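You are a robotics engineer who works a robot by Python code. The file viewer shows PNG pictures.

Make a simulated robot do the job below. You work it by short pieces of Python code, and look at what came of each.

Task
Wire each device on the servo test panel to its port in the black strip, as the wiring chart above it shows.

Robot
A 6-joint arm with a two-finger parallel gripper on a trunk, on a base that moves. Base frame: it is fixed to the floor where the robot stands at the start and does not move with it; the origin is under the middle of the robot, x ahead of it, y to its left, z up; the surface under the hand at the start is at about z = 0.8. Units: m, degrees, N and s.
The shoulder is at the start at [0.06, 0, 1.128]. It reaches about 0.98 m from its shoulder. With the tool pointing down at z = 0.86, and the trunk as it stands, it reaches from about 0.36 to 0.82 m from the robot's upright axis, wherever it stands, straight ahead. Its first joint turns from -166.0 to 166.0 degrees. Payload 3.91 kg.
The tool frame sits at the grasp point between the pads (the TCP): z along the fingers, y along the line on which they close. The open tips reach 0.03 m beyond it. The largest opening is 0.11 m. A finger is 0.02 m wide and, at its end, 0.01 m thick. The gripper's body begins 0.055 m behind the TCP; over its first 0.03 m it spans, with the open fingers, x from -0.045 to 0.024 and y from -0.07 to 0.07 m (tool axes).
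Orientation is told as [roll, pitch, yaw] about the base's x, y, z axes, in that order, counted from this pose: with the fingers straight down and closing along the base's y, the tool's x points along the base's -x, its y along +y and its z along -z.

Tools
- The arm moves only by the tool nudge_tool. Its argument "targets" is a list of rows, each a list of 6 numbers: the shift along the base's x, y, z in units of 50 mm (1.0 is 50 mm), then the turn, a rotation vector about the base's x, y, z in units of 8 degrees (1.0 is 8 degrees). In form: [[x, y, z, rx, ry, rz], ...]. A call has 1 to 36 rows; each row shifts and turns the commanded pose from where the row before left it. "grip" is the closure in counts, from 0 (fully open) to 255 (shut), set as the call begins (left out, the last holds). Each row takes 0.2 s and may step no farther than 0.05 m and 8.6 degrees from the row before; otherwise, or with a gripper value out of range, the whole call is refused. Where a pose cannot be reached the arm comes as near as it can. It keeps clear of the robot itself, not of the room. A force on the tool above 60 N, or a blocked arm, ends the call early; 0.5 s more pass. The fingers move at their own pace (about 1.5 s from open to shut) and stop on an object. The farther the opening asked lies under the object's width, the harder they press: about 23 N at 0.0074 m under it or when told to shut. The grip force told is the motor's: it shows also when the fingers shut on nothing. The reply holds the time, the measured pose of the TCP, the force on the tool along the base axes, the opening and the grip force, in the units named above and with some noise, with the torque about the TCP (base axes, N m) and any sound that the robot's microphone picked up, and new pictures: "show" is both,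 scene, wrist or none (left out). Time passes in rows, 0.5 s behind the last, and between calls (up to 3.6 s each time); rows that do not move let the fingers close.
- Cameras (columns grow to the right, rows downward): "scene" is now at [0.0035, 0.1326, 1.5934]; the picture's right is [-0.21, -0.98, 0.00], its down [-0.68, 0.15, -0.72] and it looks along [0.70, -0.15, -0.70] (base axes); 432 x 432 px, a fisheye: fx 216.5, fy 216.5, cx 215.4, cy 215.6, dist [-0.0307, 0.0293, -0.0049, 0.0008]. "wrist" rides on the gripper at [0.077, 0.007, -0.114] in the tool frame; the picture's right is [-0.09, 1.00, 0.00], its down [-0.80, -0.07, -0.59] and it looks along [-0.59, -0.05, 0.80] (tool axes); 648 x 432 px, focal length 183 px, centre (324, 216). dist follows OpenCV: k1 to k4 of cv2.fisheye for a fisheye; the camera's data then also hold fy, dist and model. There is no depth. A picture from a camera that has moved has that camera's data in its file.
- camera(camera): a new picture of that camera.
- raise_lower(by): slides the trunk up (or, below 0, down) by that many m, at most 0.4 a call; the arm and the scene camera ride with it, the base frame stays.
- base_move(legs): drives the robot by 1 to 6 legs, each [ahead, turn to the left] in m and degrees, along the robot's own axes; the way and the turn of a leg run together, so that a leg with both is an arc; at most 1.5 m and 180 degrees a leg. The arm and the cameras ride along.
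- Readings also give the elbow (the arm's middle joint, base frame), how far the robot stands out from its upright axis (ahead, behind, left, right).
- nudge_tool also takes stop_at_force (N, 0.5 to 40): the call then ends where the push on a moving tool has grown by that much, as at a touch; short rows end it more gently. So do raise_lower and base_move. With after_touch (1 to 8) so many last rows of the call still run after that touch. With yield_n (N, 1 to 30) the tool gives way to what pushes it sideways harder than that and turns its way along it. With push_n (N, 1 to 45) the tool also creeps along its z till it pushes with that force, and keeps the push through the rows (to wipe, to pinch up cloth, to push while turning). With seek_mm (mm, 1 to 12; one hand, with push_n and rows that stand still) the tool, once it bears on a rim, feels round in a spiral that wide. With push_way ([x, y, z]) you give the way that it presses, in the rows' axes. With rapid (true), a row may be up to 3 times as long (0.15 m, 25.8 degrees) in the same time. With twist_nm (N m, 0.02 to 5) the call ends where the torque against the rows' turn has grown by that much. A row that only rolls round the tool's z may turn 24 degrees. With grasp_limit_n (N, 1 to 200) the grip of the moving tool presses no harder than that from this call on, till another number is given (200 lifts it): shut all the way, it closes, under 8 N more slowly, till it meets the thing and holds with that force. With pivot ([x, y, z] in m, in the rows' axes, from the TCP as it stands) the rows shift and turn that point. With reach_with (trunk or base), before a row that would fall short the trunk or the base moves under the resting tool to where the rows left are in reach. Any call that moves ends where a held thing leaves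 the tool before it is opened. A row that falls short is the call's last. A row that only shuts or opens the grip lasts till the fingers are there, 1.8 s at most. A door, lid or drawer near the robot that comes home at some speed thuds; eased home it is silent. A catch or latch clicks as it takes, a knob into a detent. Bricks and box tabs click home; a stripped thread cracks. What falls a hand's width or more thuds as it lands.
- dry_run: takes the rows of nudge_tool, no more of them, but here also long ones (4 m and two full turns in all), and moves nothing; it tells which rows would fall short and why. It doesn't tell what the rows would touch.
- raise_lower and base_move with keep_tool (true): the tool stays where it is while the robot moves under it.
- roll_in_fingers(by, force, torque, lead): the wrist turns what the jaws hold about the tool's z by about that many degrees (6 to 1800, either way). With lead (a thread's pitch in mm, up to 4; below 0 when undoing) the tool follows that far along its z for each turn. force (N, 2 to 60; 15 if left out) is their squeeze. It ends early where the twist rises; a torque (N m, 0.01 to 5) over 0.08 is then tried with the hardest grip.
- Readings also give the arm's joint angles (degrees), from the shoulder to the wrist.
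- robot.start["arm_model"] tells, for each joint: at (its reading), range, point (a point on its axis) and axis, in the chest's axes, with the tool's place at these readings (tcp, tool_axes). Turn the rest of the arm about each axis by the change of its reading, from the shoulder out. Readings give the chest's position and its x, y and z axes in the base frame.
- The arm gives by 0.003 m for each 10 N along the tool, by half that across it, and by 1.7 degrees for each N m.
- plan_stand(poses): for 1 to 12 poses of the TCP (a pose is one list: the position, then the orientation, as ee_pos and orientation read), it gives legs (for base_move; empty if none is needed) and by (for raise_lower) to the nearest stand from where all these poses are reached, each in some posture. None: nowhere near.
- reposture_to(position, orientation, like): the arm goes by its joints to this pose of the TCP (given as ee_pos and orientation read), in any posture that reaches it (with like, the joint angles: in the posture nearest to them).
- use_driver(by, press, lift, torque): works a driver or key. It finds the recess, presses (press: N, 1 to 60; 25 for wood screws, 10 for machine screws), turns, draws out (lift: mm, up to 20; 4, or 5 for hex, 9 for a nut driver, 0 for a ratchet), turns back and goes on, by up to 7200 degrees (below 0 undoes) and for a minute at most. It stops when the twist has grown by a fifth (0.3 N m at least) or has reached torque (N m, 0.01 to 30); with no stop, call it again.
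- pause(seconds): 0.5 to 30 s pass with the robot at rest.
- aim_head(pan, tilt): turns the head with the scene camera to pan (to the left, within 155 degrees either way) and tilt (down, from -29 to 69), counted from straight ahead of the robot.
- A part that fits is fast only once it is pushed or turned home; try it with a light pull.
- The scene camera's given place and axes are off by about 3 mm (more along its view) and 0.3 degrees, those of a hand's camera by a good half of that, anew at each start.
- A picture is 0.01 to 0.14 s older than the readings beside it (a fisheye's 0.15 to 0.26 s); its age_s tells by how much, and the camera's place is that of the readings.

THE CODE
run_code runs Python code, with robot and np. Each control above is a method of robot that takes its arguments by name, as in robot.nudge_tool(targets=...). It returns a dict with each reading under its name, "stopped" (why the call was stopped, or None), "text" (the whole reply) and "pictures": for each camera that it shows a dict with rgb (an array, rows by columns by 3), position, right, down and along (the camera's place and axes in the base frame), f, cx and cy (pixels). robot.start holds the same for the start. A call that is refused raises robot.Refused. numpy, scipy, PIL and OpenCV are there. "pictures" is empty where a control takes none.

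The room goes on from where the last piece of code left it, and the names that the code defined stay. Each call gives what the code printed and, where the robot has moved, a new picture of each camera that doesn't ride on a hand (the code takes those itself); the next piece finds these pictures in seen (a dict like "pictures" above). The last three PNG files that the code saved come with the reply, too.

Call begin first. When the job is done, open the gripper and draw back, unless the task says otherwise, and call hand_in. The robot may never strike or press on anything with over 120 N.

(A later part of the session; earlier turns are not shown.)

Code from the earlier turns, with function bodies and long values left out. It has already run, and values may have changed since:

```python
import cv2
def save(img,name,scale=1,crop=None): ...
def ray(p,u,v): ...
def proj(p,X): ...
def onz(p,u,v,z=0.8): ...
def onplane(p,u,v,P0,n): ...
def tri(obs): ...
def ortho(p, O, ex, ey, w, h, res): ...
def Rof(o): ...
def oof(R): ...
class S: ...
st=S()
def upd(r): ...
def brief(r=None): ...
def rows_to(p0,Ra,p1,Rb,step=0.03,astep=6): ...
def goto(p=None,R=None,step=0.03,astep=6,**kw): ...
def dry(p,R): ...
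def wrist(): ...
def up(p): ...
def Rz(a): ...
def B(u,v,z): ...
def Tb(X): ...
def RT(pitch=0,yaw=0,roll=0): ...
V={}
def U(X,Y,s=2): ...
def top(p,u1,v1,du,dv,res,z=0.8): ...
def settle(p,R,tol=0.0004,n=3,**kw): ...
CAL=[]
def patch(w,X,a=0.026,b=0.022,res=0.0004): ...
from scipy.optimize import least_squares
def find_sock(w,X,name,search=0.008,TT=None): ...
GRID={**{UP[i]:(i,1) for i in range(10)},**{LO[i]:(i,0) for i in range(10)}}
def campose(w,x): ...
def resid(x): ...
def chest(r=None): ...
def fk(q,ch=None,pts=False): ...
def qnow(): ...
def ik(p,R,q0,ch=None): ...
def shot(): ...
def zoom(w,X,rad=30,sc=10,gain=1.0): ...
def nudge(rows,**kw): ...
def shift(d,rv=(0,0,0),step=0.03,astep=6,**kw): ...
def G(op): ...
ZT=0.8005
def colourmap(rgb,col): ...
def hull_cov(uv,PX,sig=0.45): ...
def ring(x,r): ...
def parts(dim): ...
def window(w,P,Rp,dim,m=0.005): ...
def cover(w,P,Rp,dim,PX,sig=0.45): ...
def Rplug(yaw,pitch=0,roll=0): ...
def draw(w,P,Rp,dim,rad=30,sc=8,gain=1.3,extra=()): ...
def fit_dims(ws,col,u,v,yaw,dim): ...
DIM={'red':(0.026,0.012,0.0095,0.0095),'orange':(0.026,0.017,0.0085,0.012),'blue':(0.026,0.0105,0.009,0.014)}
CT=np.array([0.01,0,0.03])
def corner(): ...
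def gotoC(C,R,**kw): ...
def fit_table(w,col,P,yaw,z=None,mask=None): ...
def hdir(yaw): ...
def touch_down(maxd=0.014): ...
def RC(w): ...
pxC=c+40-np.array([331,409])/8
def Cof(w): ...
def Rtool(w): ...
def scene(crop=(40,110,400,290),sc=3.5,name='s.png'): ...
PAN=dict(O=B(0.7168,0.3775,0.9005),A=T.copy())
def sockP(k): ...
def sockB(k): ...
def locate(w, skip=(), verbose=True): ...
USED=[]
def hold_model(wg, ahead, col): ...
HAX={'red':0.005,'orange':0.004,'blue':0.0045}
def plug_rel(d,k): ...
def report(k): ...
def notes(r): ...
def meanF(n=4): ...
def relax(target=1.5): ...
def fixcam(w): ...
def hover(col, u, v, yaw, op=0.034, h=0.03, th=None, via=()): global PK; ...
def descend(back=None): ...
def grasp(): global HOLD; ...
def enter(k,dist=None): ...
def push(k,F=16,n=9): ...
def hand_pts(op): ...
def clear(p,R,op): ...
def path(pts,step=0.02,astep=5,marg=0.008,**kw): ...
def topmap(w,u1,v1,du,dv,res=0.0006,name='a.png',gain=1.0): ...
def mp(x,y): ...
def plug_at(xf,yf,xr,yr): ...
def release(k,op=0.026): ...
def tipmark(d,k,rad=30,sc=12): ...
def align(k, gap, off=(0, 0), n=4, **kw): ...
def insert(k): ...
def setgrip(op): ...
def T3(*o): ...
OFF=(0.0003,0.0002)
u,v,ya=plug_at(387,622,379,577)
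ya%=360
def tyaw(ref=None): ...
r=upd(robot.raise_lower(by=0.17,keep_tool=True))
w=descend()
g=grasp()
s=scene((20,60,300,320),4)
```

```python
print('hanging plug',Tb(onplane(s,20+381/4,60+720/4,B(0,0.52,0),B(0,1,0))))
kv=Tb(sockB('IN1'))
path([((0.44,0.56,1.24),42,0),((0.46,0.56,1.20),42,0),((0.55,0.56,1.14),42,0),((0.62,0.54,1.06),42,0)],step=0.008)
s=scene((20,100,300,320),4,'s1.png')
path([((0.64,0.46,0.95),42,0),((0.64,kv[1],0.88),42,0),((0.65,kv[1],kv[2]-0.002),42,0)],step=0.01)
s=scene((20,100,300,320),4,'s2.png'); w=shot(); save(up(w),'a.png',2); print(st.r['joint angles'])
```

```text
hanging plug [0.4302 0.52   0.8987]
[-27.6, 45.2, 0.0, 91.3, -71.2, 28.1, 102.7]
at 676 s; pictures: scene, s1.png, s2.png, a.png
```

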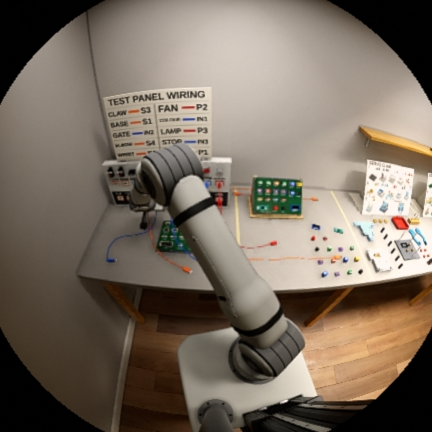

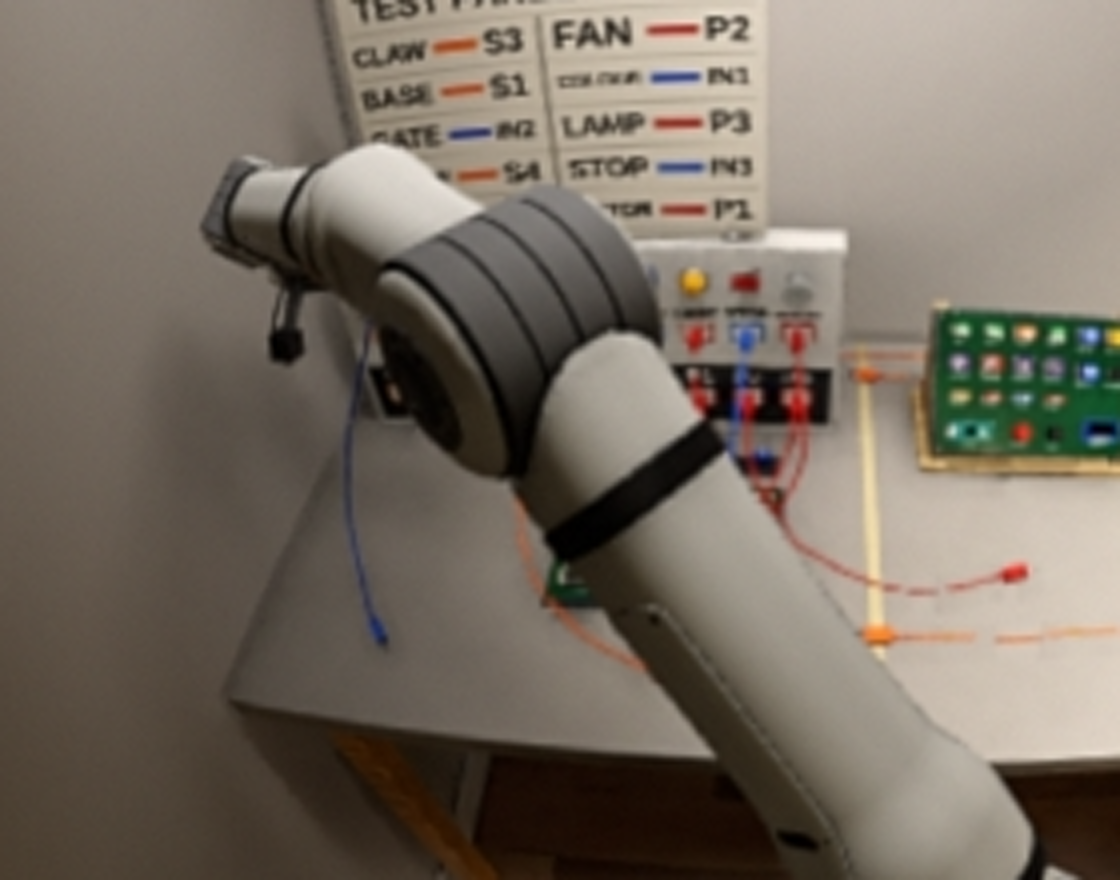

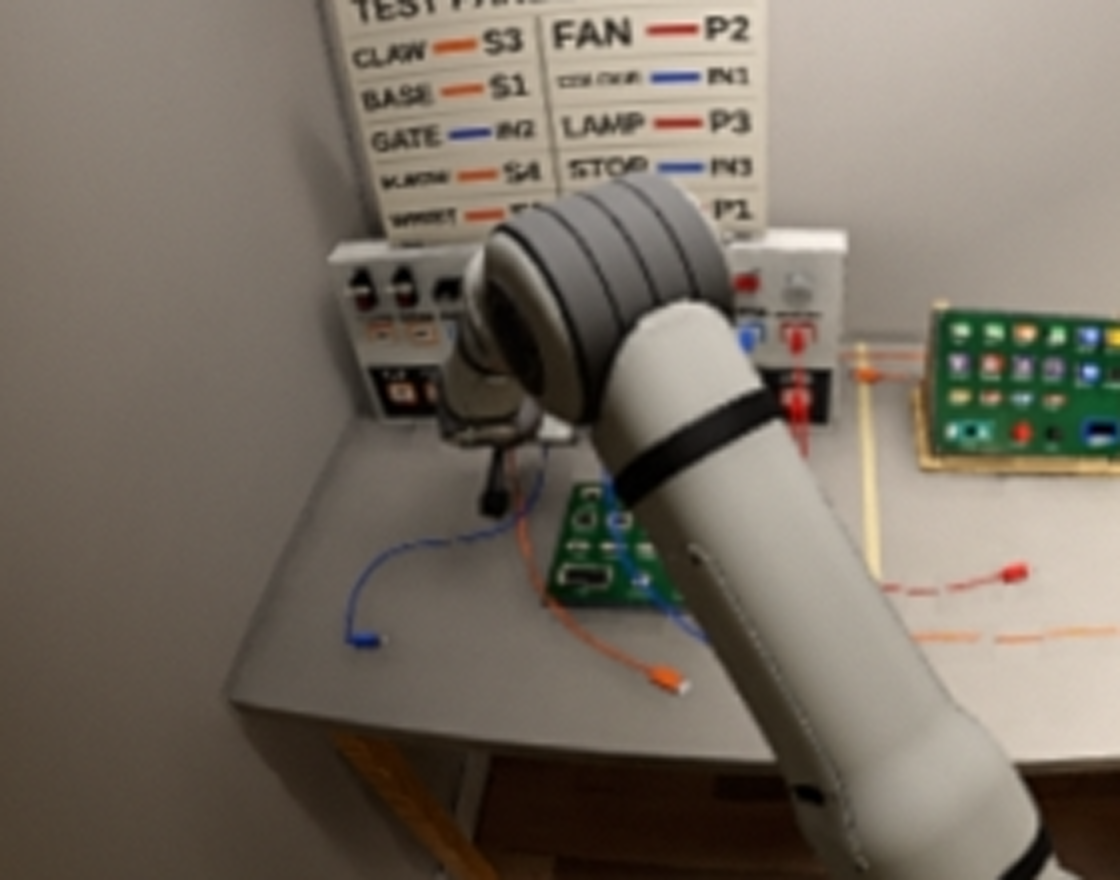

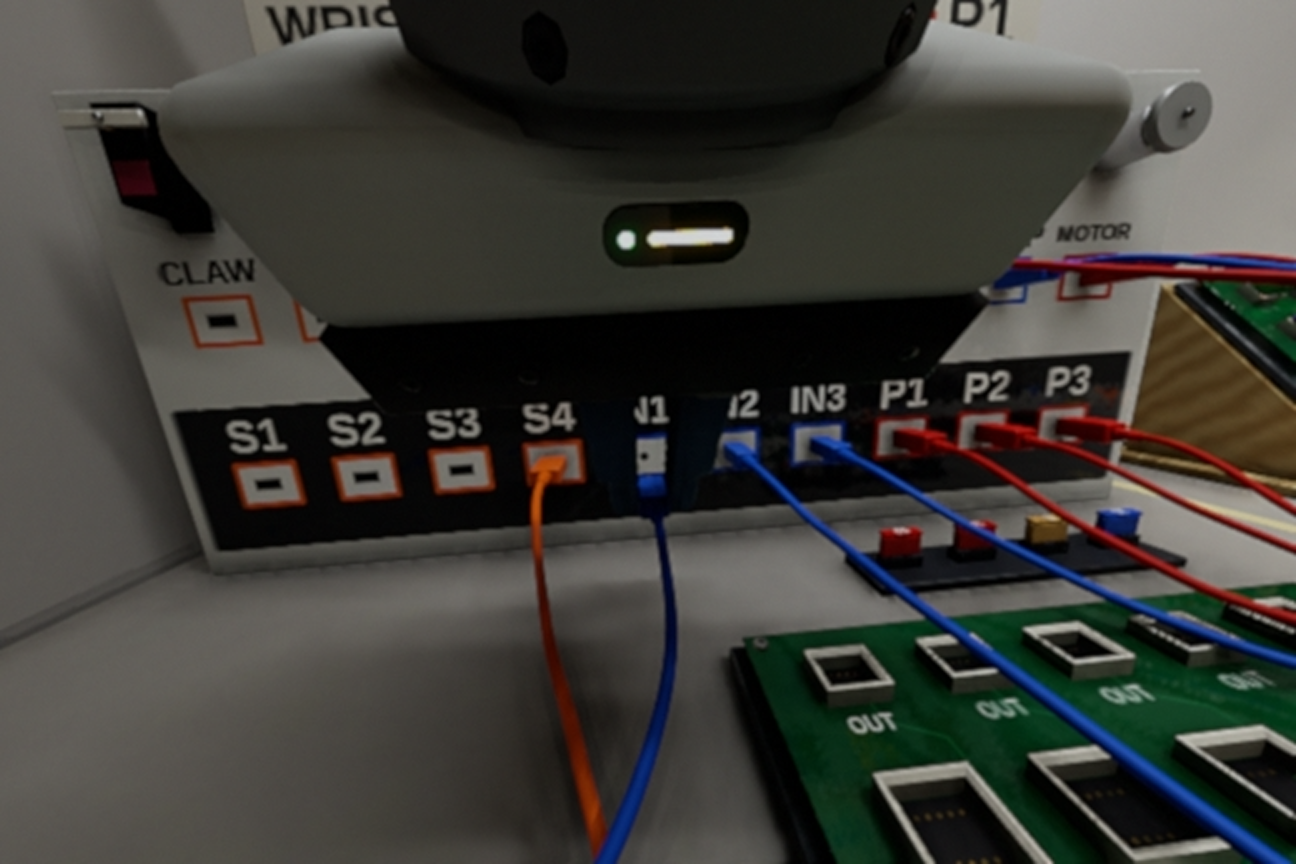

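```python
RES=0.0004; PW,PH=0.60,0.20
def panel_ortho(d): return ortho(d,PAN['O']+PAN['A']@[0,PW/2,PH/2],-PAN['A'][:,1],-PAN['A'][:,2],PW,PH,RES)
GM=np.ones((432,648),np.uint8)*255
cv2.fillPoly(GM,[np.array([U(*q) for q in [(140,0),(1150,0),(1150,110),(1010,300),(950,395),(870,470),(815,515),(765,500),(770,420),(530,420),(530,530),(480,535),(430,490),(320,400),(300,330),(140,110)]]).astype(np.int32)],0)
stack=[]
for x in CAL[:4]+[V['a'],V['b']]:
    d_=locate(fixcam(x),verbose=False); im=panel_ortho(d_).astype(np.float32).mean(2)
    m=panel_ortho({**d_,'rgb':np.dstack([GM]*3)})[...,0]>250
    im=im/np.percentile(im[m],85); im[~m]=np.nan; stack.append(im)
TEX=np.nan_to_num(np.nanmean(stack,0)).astype(np.float32)
save(np.clip(TEX*220,0,255).astype(np.uint8),'a.png')
LAB={'L'+k:(sockP(k)+[0,0,0.0245],0.022,0.0095) for k in GRID}
def find_lab(d,key,search):
    c,a,b=LAB[key]; X=PAN['O']+PAN['A']@c; uv=proj(d,X)
    if not(12<uv[0]<635 and 8<uv[1]<423) or (X-d['position'])@d['along']<0.02: return None
    x0=int(round((PW/2-c[1]-a)/RES)); y0=int(round((PH/2-c[2]-b)/RES)); nw=int(round(2*a/RES)); nh=int(round(2*b/RES)); s_=int(search/RES)
    t=TEX[y0:y0+nh,x0:x0+nw]
    O=PAN['O']+PAN['A']@[0,PW/2-(x0-s_)*RES,PH/2-(y0-s_)*RES]
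    g=ortho(d,O,-PAN['A'][:,1],-PAN['A'][:,2],(nw+2*s_)*RES,(nh+2*s_)*RES,RES).astype(np.float32).mean(2)
    m=cv2.matchTemplate(g,t,cv2.TM_CCOEFF_NORMED); i,j=np.unravel_index(m.argmax(),m.shape)
    if m[i,j]<0.9 or i in(0,m.shape[0]-1) or j in(0,m.shape[1]-1): return None
    dx=j-s_+0.5*(m[i,j-1]-m[i,j+1])/(m[i,j-1]-2*m[i,j]+m[i,j+1]); dy=i-s_+0.5*(m[i-1,j]-m[i+1,j])/(m[i-1,j]-2*m[i,j]+m[i+1,j])
    return proj(d,X+PAN['A']@[0,-dx*RES,-dy*RES])
def locate(w,skip=(),verbose=True,search=0.009,rotsig=0.12):
    d=w
    for it in range(2):
        sr=search if it==0 else 0.002
        obs={k:(sockB(k),o) for k in GRID if k not in skip and (o:=find_sock(d,sockB(k),k,search=min(sr,0.012))) is not None}
        obs.update({k:(PAN['O']+PAN['A']@LAB[k][0],o) for k in LAB if (o:=find_lab(d,k,sr)) is not None})
        if len(obs)<3: raise RuntimeError(f'too few landmarks {list(obs)}')
        ks=list(obs); X=np.array([obs[k][0] for k in ks]); O=np.array([obs[k][1] for k in ks])
        def f(x): return np.r_[((proj(campose(w,x),X)-O)/0.1).ravel(),x[:3]/0.004,x[3:]/np.radians(rotsig)]
        s=least_squares(f,np.zeros(6),loss='soft_l1',x_scale=1e-3); d=campose(w,s.x)
    e=np.linalg.norm(proj(d,X)-O,axis=1)
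    if verbose: print('locate n',len(ks),'err',np.round(np.median(e),2),np.round(e.max(),2),'shift mm',np.round(Tb(d['position']-w['position'])*1000,1),'rot',np.round(np.degrees(s.x[3:]),2))
    d['obs']=obs
    return d
d1=locate(w,skip=USED+['IN1']); print(list(d1['obs']),plug_rel(d1,'IN1')[0]*1000)
d2=locate(w,skip=list(GRID)); print(plug_rel(d2,'IN1')[0]*1000)
d=align('IN1',0.003,OFF)
w=shot(); d=locate(w,skip=USED+['IN1']); save(tipmark(d,'IN1',30,8),'b.png')
```

```text
code68:11: RuntimeWarning: Mean of empty slice
  TEX=np.nan_to_num(np.nanmean(stack,0)).astype(np.float32)
locate n 14 err 0.04 0.14 shift mm [-0.8  0.2 -0.7] rot [-0.01  0.03  0.01]
['CLAW', 'S1', 'S2', 'S3', 'LCLAW', 'LMOTOR', 'LS1', 'LS2', 'LS3', 'LS4', 'LIN3', 'LP1', 'LP2', 'LP3'] [-40.09     0.391    0.9191]
locate n 10 err 0.02 0.08 shift mm [-0.7  0.2 -0.7] rot [-0.02  0.02  0.02]
[-40.0477   0.3838   0.9263]
locate n 14 err 0.05 0.14 shift mm [-0.8  0.2 -0.7] rot [-0.01  0.03  0.01]
 tip [-40.09   0.39   0.91] ang [-0.01  0.31 -0.22]
 tip [-9.15  0.19  1.15] est [-9.15  0.19  1.15] ang [-0.05 -0.18 -0.24]
 tip [-8.05  0.28 -0.24] est [-7.52  0.29 -0.02] ang [-0.05 -0.18 -0.23]
 tip [-4.84 -0.52  0.38] est [-4.95  0.03  0.26] ang [-0.04 -0.17 -0.23]
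 tip [-3.14 -0.25 -0.02] est [-3.04  0.16  0.15] ang [-0.03 -0.17 -0.24]
locate n 15 err 0.04 0.13 shift mm [-0.6  1.2 -1.8] rot [-0.   -0.04  0.05]
at 682 s; pictures: scene, a.png, b.png
```

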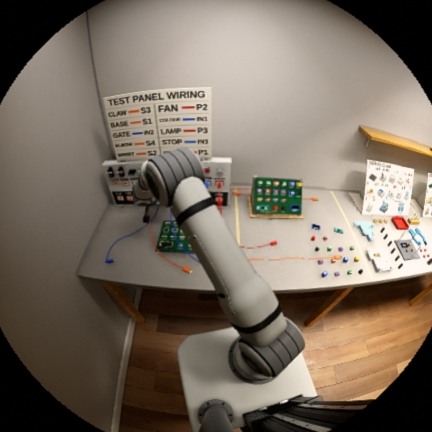

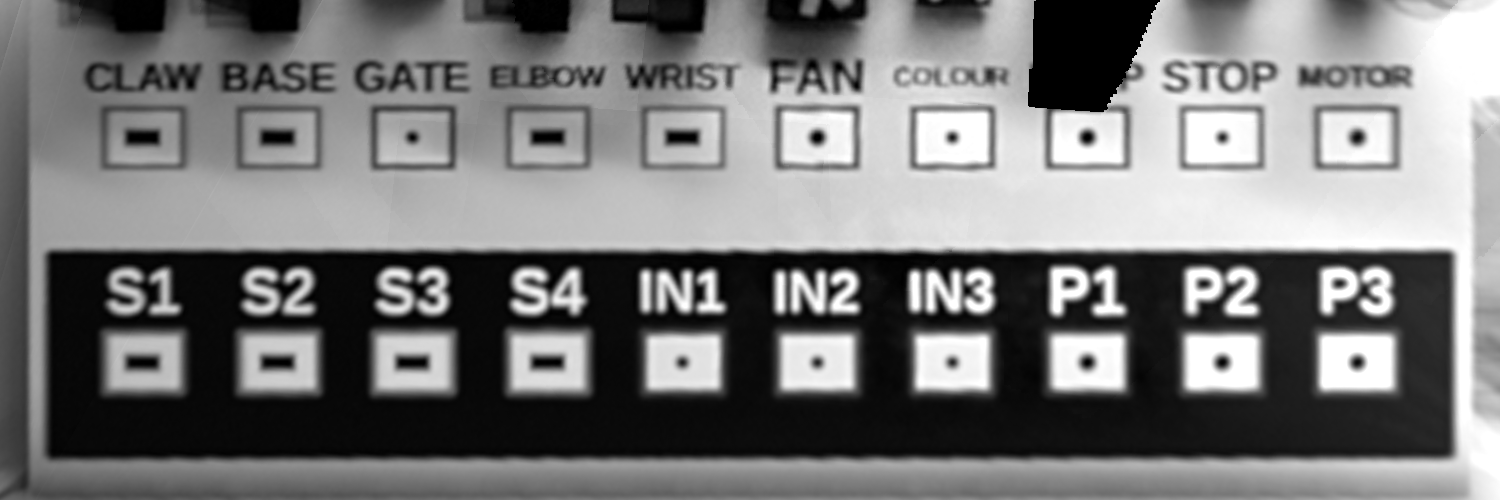

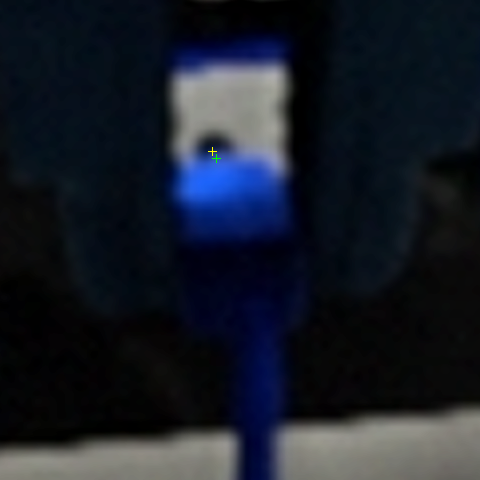

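```python
del LAB['LLAMP']
ok,w=insert('IN1'); print(ok)
save(zoom(w,sockB('IN1'),50,8,1.8),'b.png')
if ok:
    path([((0.58,0.43,0.97),30,0),((0.41,0.52,0.96),3,0)],grip=G(0.11))
    w=shot(); topmap(w,0.68,0.76,0.40,0.60,0.0005,gain=1.6)
```

```text
["stopped in row 20: the force on the tool changed by as much as was asked; the commanded pose now lies on the row's line, as far along as the tool got"] F [-1.2 -0.8  0.8]
 tip [8.21 0.14 0.25] ang [ 0.07 -0.02  0.05] F [-0.2  0.7 -0.1] open 0.0108
['heard: snap'] F [-16.4   0.9   0.8]
 tip [13.77  0.15  0.14] ang [-0.06  0.6  -0.06] F [-16.4   0.4   1.3] open 0.0108
[] F [-16.4   0.6   1.2]
 tip [13.78  0.15  0.14] ang [-0.06  0.61 -0.06] F [-16.3   0.4   1.5] open 0.0108
C to panel [-22.    0.2  -3.1]
 tip [13.79  0.16  0.19] ang [ 0.01 -0.16 -0.11] F [2.4 0.3 0.9] open 0.0108
[] F [-0.4 -1.   0.7]
True
at 706 s; pictures: scene, b.png, a.png
```

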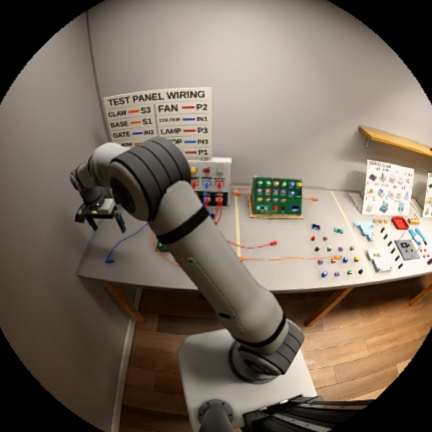

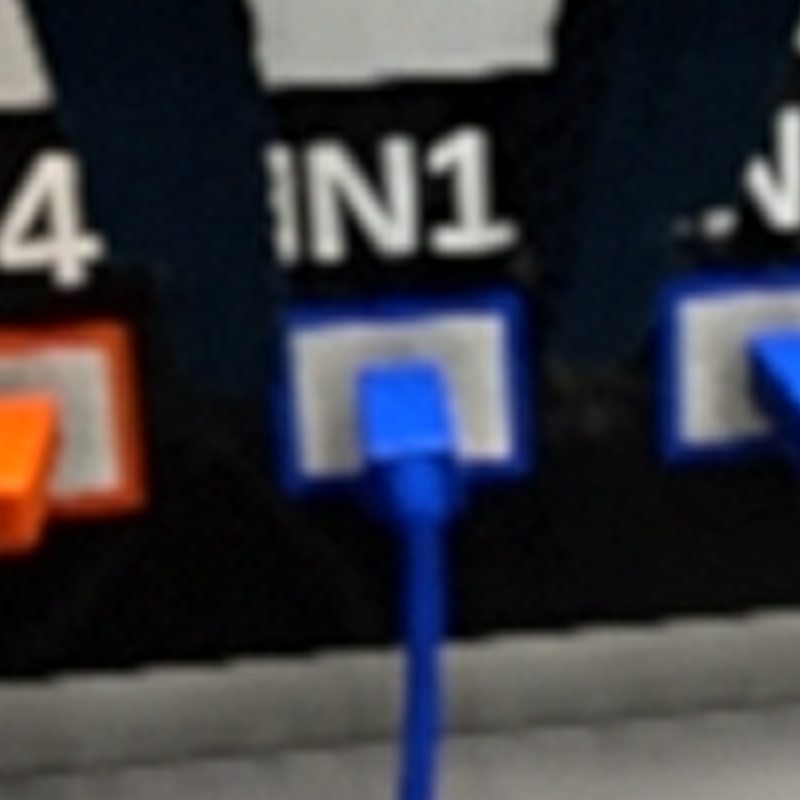

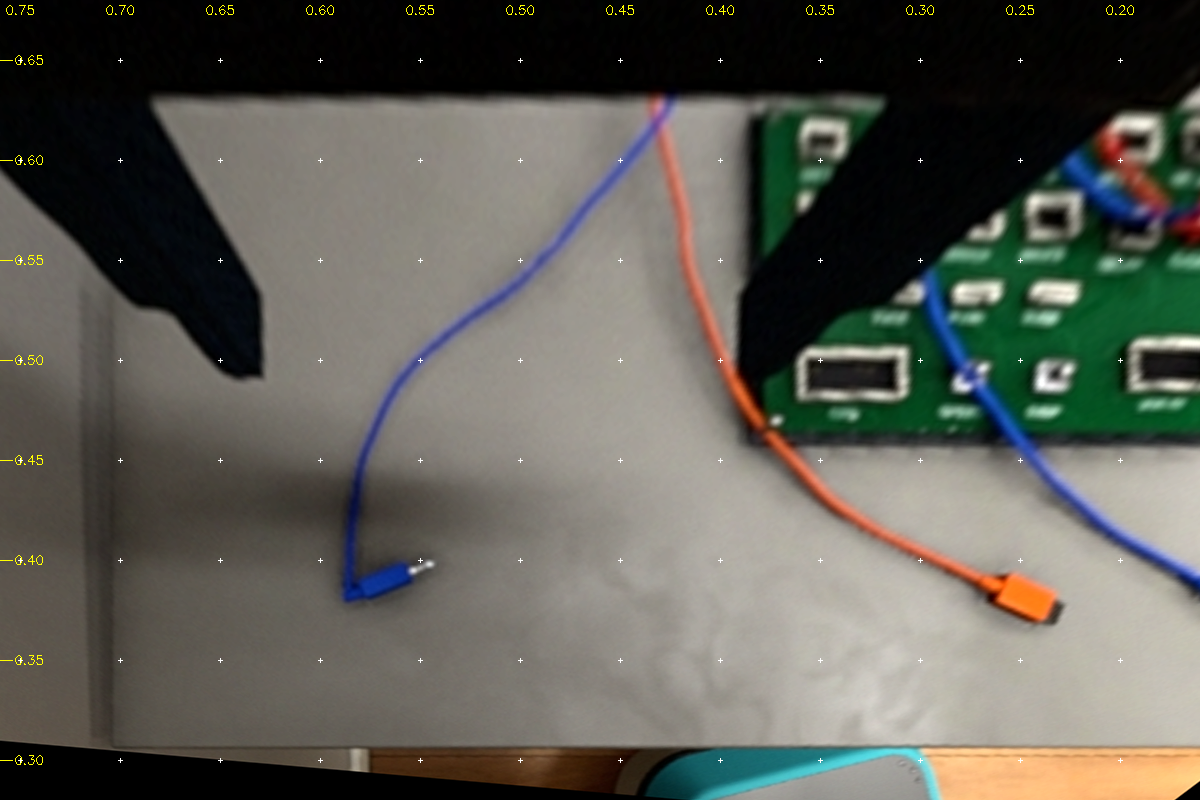

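```python
u,v,ya=plug_at(408,572,362,587); print(u,v,ya)
P,ya,e=fit_table(w,'blue',B(u,v,0.805),ya); print(Tb(P),ya,e)
def upright_pick(P,ya,tool_yaw,op=0.032,via=(),back=0.013,th=0):
    M=P-hdir(ya)*back; R=RT(th,tool_yaw); c=Tb(M+R@np.array([0.01 if th==0 else 0.007,0,0]))
    setgrip(op)
    path(list(via)+[((c[0],c[1],ZT+0.05),th,tool_yaw),((c[0],c[1],ZT+0.012),th,tool_yaw)])
    w=shot(); z1=zoom(w,pxC,45,6,1.8)
    r=touch_down(0.02); print('touch',np.round(Tb(corner()),4))
    if corner()[2]>ZT+0.0025: save(z1,'a.png'); raise RuntimeError('touched something high')
    shift([0,0,0.0007]); nudge([[0]*6]*5,grip=255); brief()
    shift([0,0,0.02],step=0.005); w=shot(); return np.hstack([z1,zoom(w,pxC,45,6,1.8)])
def put_down(op=0.03):
    r=touch_down(0.03); print('touch',np.round(Tb(corner()),4)); shift([0,0,0.0005])
    nudge([[0]*6]*2,grip=G(op)); shift([0,0,0.03],step=0.008)
g=upright_pick(P,ya,ya+180,via=[((0.40,0.54,0.92),0,55)])
save(g,'a.png')
```

```text
0.394 0.556 -71.93952806380086
[0.394  0.5563 0.8047] -69.42291230439353 0.2512649871598913
touch [0.3941 0.5611 0.8023]
t 719.8 pos [0.5148, 0.4597, 0.8319] ori [0.0, -0.4, 96.6] F [0.5, 0.1, 1.1] T [0.07, -0.01, 0.04] open 0.0089 gf 23.2 stop None
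at 722 s; pictures: scene, a.png
```

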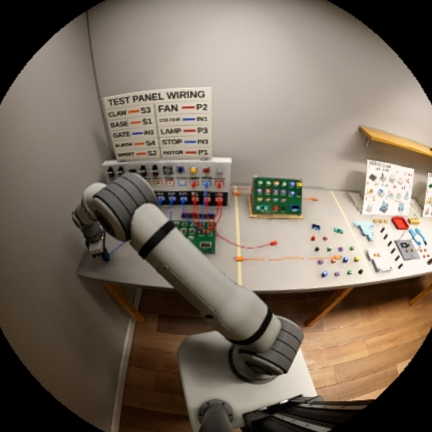

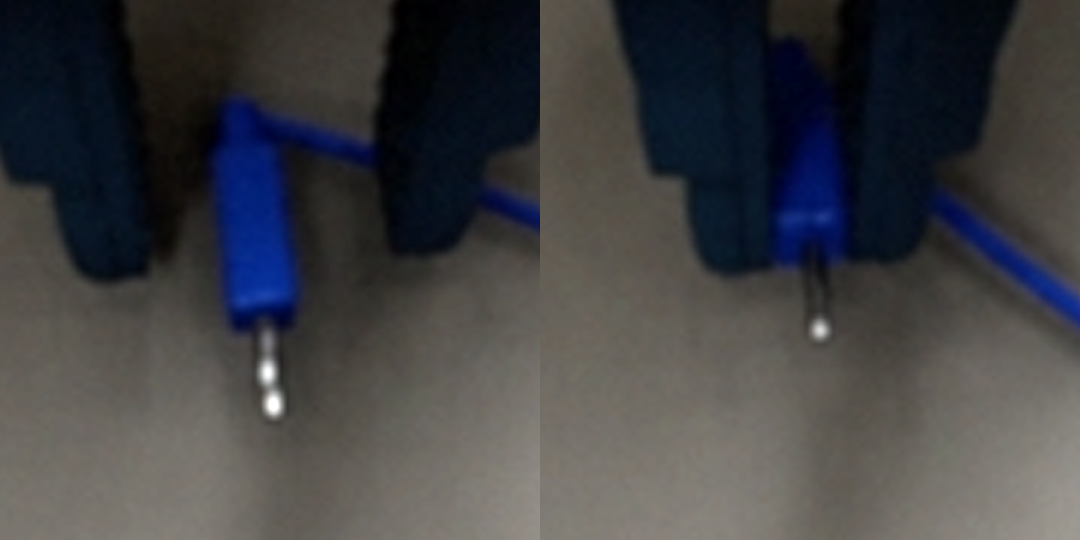

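```python
for hy in(-80,-90,-100):
    R=RT(42,hy); print(hy,np.round(ik(B(0.37,0.44,0.80)-R@CT,R,[-40,50,80,-30,70,140])[0]))
path([((0.385,0.53,0.83),0,100),((0.37,0.425,0.83),0,92),((0.37,0.425,0.812),0,92)],step=0.008)
put_down()
path([((0.40,0.44,0.95),3,30)],grip=G(0.11))
w=shot(); topmap(w,0.68,0.76,0.40,0.60,0.0005,gain=1.6)
```

```text
-80 [-50.  56.  79. -24.  82. 155.]
-90 [-48.  57.  75. -19.  86. 159.]
-100 [-46.  59.  72. -14.  89. 165.]
touch [0.37   0.4233 0.8036]
at 735 s; pictures: scene, a.png
```

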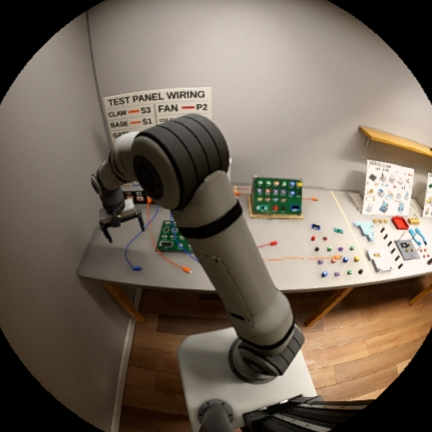

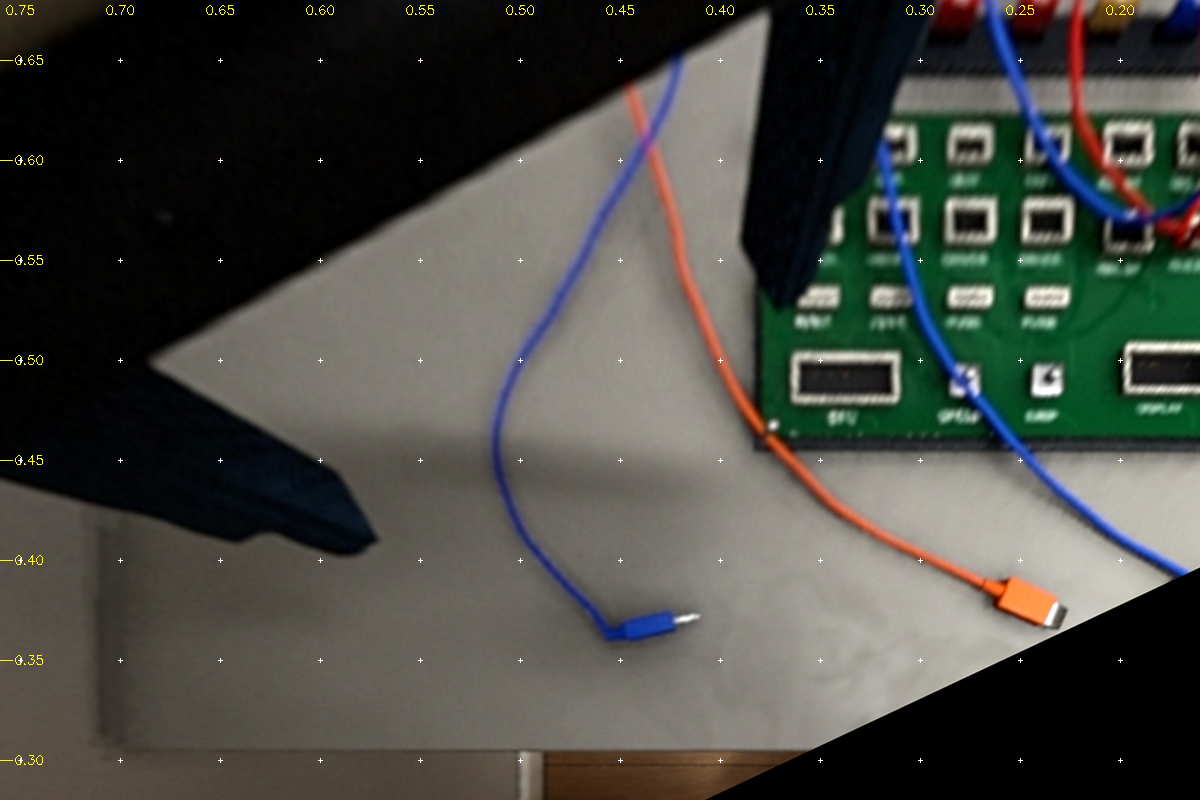

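```python
DIM['blue_s']=(0.025,0.009,0.0115,0.015); HAX['blue_s']=0.0051
u,v,ya=plug_at(674,622,624,631); print(u,v,ya)
setgrip(0.028)
w=hover('blue_s',u,v,ya,op=0.028,via=[((0.38,0.44,0.92),20,-35)])
Pf,yf,e=fit_table(w,'blue',PK['P'],PK['yaw']); print('flat',e)
save(np.hstack([draw(w,PK['P'],Rplug(PK['yaw']),DIM['blue_s'],rad=25,sc=12,gain=1.8),draw(w,Pf,Rplug(yf),DIM['blue'],rad=25,sc=12,gain=1.8)]),'a.png')
```

```text
0.36900000000000005 0.423 -79.79602627826831
plug [0.3699 0.4248 0.8059] -80.6 res 0.266 q [-50.0, 53.5, 0.0, 78.4, -23.0, 84.9, 153.9]
flat 0.3016847374086268
at 742 s; pictures: scene, a.png
```

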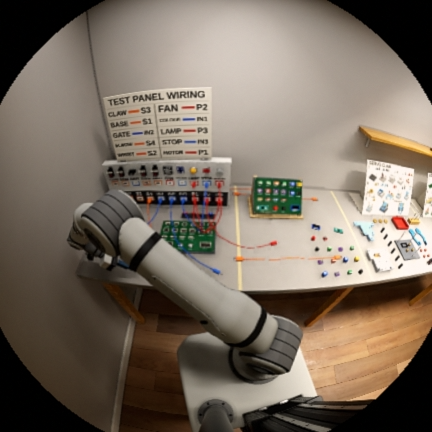

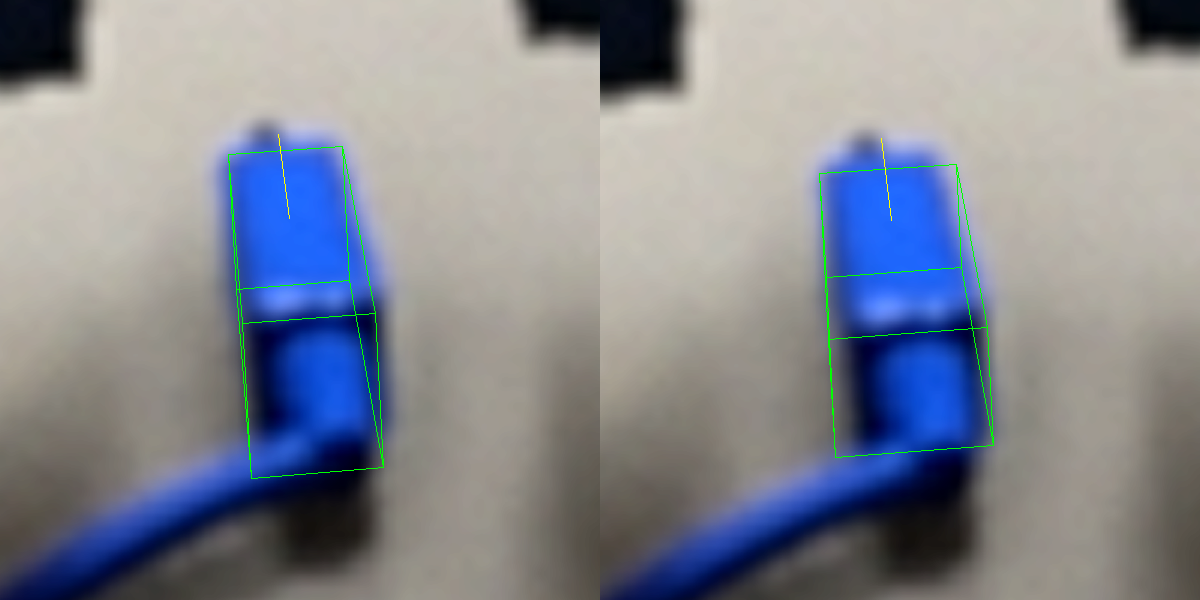

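```python
PK['yaw']=-79.0
w=descend(); g=grasp(); save(np.hstack([PK['im2'],g]),'a.png')
```

```text
touch z 0.8013 rel mm [22.4  0.6  5.5] yaw -1.2 res 0.252
t 749.8 pos [0.4628, 0.3578, 0.8492] ori [0.0, -42.2, -92.7] F [0.2, 0.7, -0.9] T [0.02, 0.0, 0.02] open 0.0086 gf 23.1 stop None
at 750 s; pictures: scene, a.png
```

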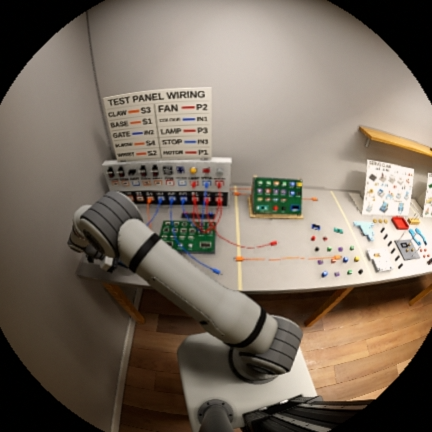

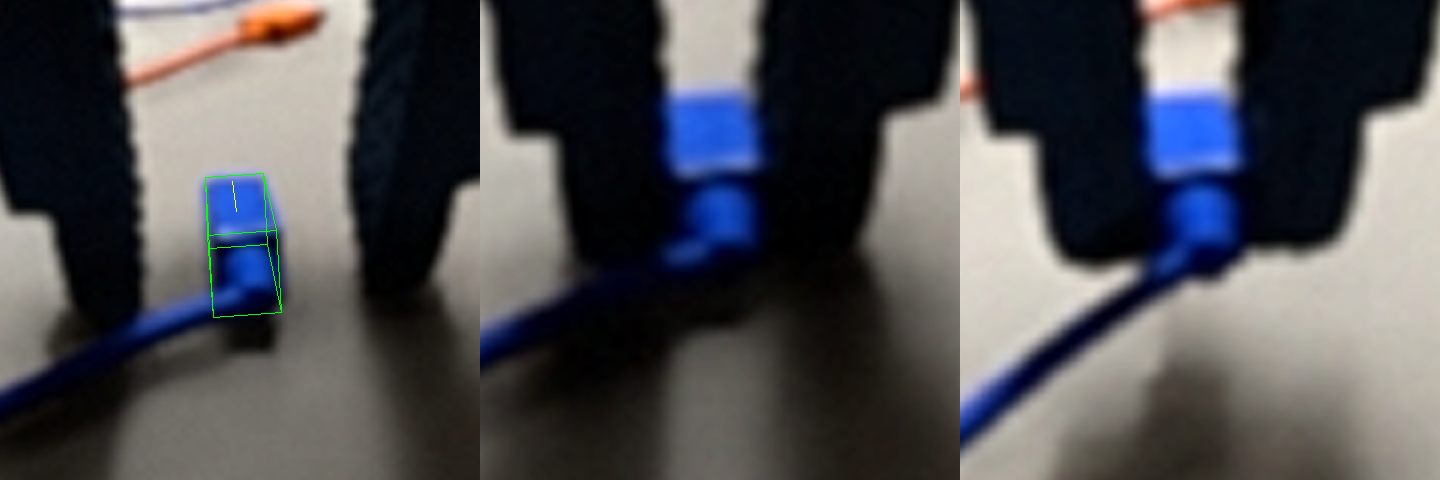

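```python
kv=Tb(sockB('COLOUR'))
path([((0.39,0.42,0.89),42,-72),((0.47,0.37,0.96),42,-35),((0.57,kv[1]+0.01,0.97),42,-3),((0.65,kv[1],kv[2]-0.004),42,0)])
d=align('COLOUR',0.003,OFF)
w=shot(); d=locate(w,skip=USED+['COLOUR']); save(tipmark(d,'COLOUR',30,8),'b.png'); save(up(w),'a.png',2)
```

```text
locate n 23 err 0.05 0.34 shift mm [-1.5 -1.4 -0.3] rot [-0.04 -0.05  0.07]
 tip [-40.06  -0.37   0.07] ang [ 0.15  0.28 -0.24]
 tip [-8.89 -0.78 -0.26] est [-8.89 -0.78 -0.26] ang [ 0.15  0.29 -0.27]
 tip [-6.79  0.4  -0.51] est [-6.9   0.35 -0.15] ang [ 0.15  0.29 -0.26]
 tip [-5.59  0.52  0.14] est [-5.2   0.37  0.18] ang [ 0.15  0.3  -0.26]
 tip [-2.36 -0.62  0.31] est [-2.84  0.07  0.23] ang [ 0.15  0.31 -0.26]
locate n 22 err 0.09 0.29 shift mm [ 0.5 -1.1 -0.6] rot [-0.02  0.07  0.01]
at 761 s; pictures: scene, b.png, a.png
```

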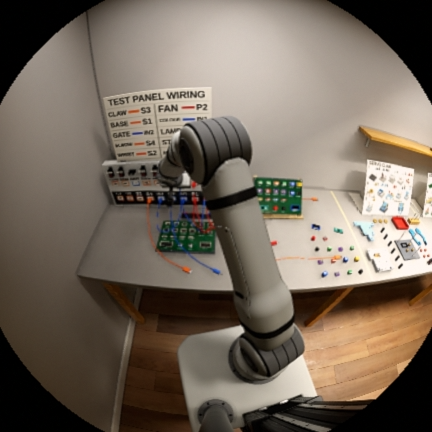

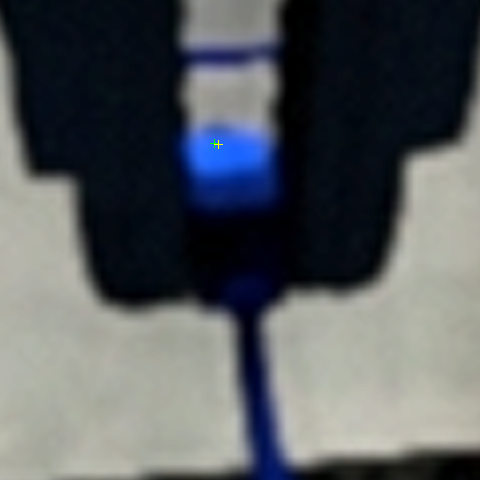

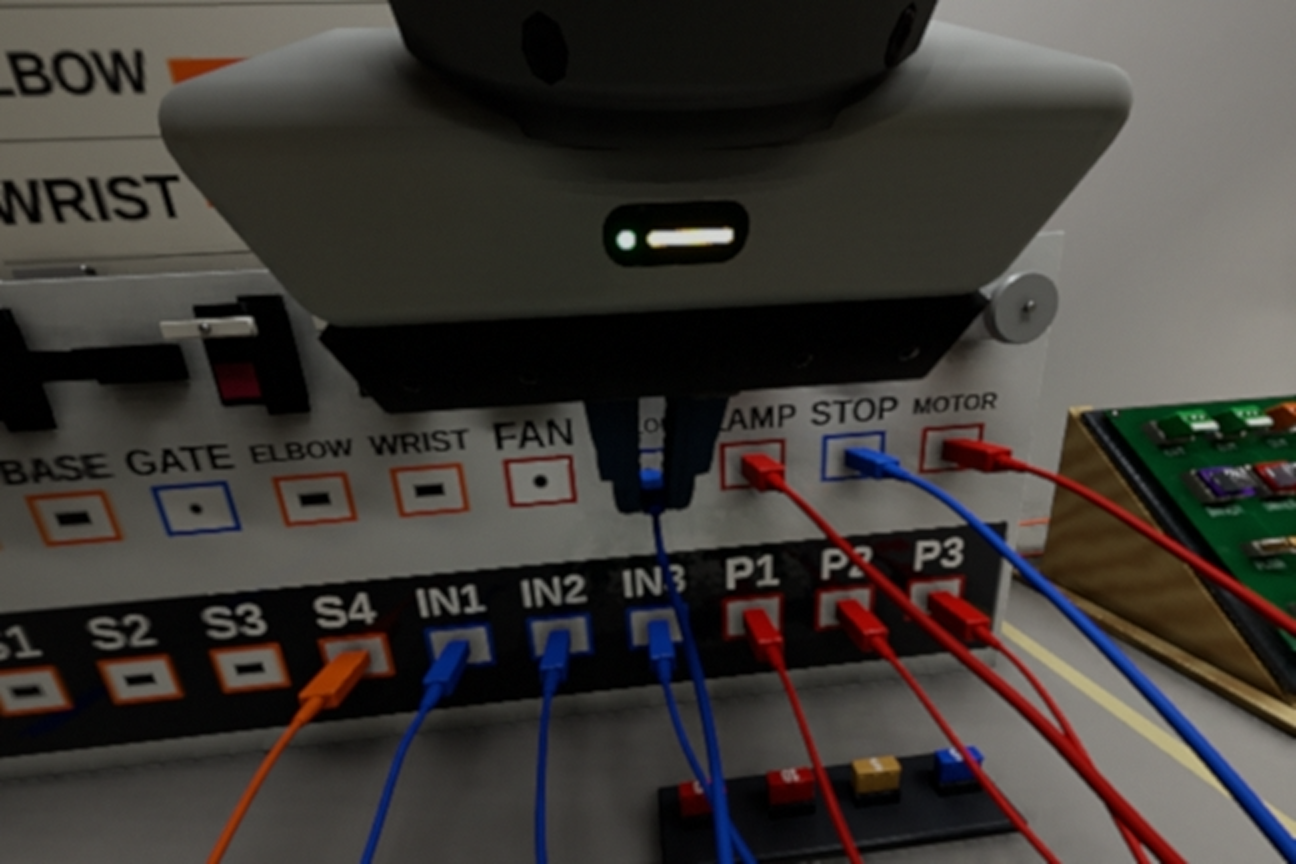

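```python
ok,w=insert('COLOUR'); print(ok)
save(zoom(w,sockB('COLOUR'),50,8,1.8),'b.png')
```

```text
["stopped in row 17: the force on the tool changed by as much as was asked; the commanded pose now lies on the row's line, as far along as the tool got"] F [-0.1  0.3  0.1]
 tip [5.97 0.55 0.7 ] ang [ 0.02  0.54 -0.54] F [-0.4 -0.9  0.2] open 0.0086
['heard: snap'] F [-15.1  -2.6  -0.9]
 tip [11.27  0.53  0.63] ang [-0.31  0.95 -0.33] F [-14.7  -3.5  -0.3] open 0.0086
[] F [-17.4  -3.8   0.8]
 tip [11.26  0.53  0.63] ang [-0.29  1.04 -0.37] F [-16.6  -3.4   0. ] open 0.0086
C to panel [-26.2   0.7  -3.8]
 tip [11.31  0.52  0.65] ang [-0.08  0.39 -0.13] F [ 2.4 -0.2 -1.3] open 0.0086
[] F [ 0.4 -0.6 -0.2]
True
at 779 s; pictures: scene, b.png
```

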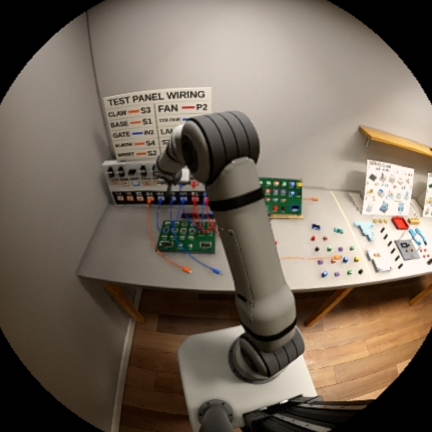

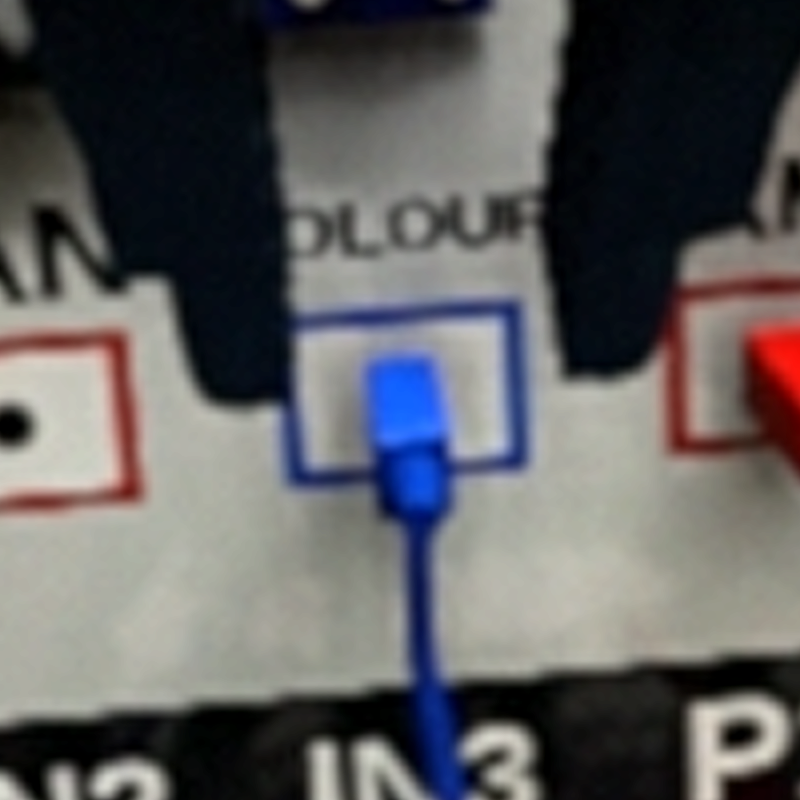

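```python
path([((0.59,0.29,1.02),25,0),((0.50,0.05,1.02),0,0)],grip=G(0.11))
r=upd(robot.raise_lower(by=-0.17,keep_tool=True))
path([((0.47,-0.03,0.98),0,0)])
w=shot(); topmap(w,0.70,0.36,0.42,0.72,0.0006)
```

```text
at 788 s; pictures: scene, a.png
```

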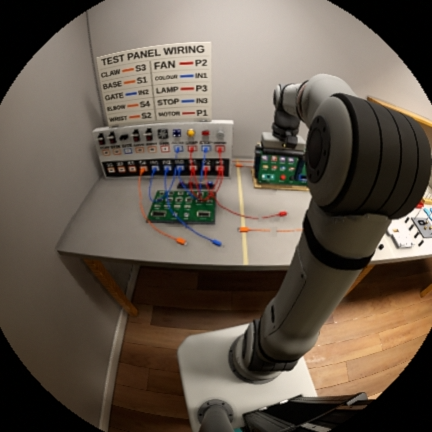

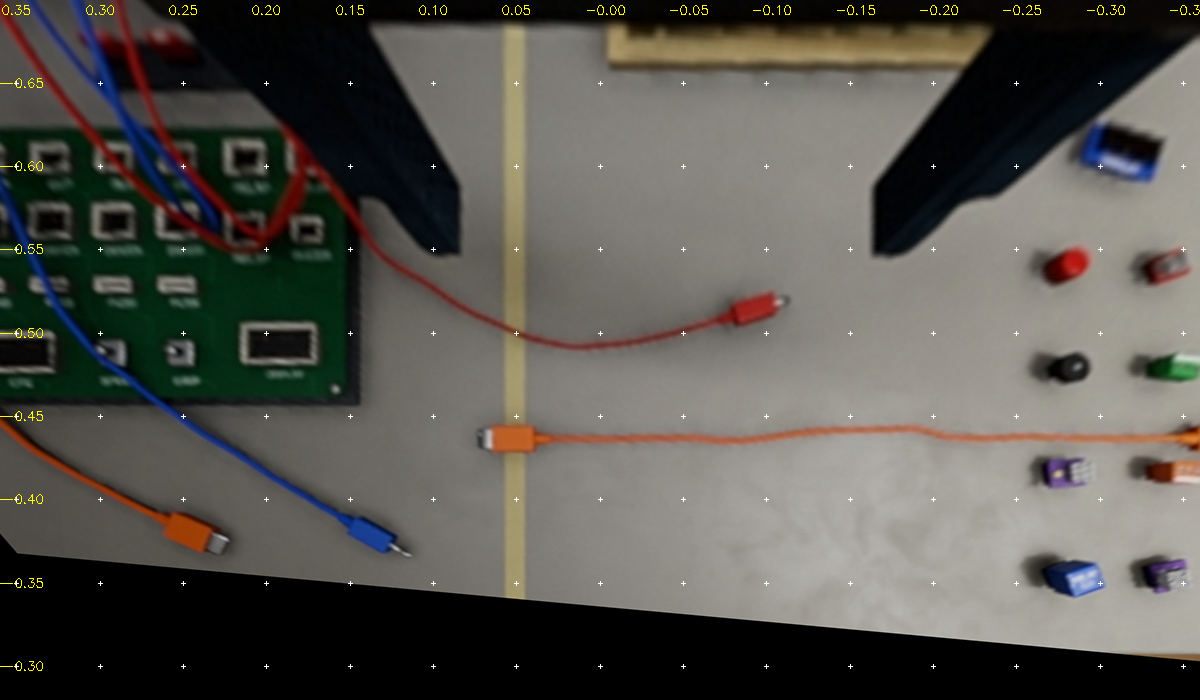

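```python
u,v,ya=plug_at(775,303,734,314); print(u,v,ya)
setgrip(0.032)
w=hover('red',u,v,ya,op=0.032,via=[((0.49,-0.06,0.93),25,-45)])
w=descend(); g=grasp(); save(np.hstack([PK['im'],PK['im2'],g]),'b.png')
kv=Tb(sockB('FAN'))
path([((0.50,-0.05,0.89),42,-70),((0.51,0.06,0.97),42,-40),((0.54,0.20,0.99),42,-10)])
path([((0.57,0.31,0.99),42,0),((0.61,kv[1],0.97),42,0),((0.65,kv[1],kv[2]-0.003),42,0)],step=0.006,stop_at_force=3)
w=shot(); brief(); save(up(w),'a.png',2); s=scene()
```

```text
0.5182 -0.10499999999999998 -74.98163936884923
plug [ 0.5178 -0.109   0.8048] -73.9 res 0.137 q [7.7, 12.2, 0.0, 120.8, -54.8, 54.4, 117.4]
 touch z 0.8012 rel mm [21.5  1.2  4.3] yaw -0.2 res 0.161
t 801.6 pos [0.4747, -0.1973, 0.8501] ori [-0.4, -41.7, -87.7] F [1.0, 0.1, -0.1] T [-0.02, -0.02, -0.01] open 0.012 gf 23.4 stop None
t 815.9 pos [0.7018, 0.1867, 0.9688] ori [-0.1, -41.8, -14.0] F [0.3, -0.1, 0.4] T [-0.02, 0.02, -0.02] open 0.012 gf 23.0 stop None
at 816 s; pictures: scene, b.png, a.png, s.png
```

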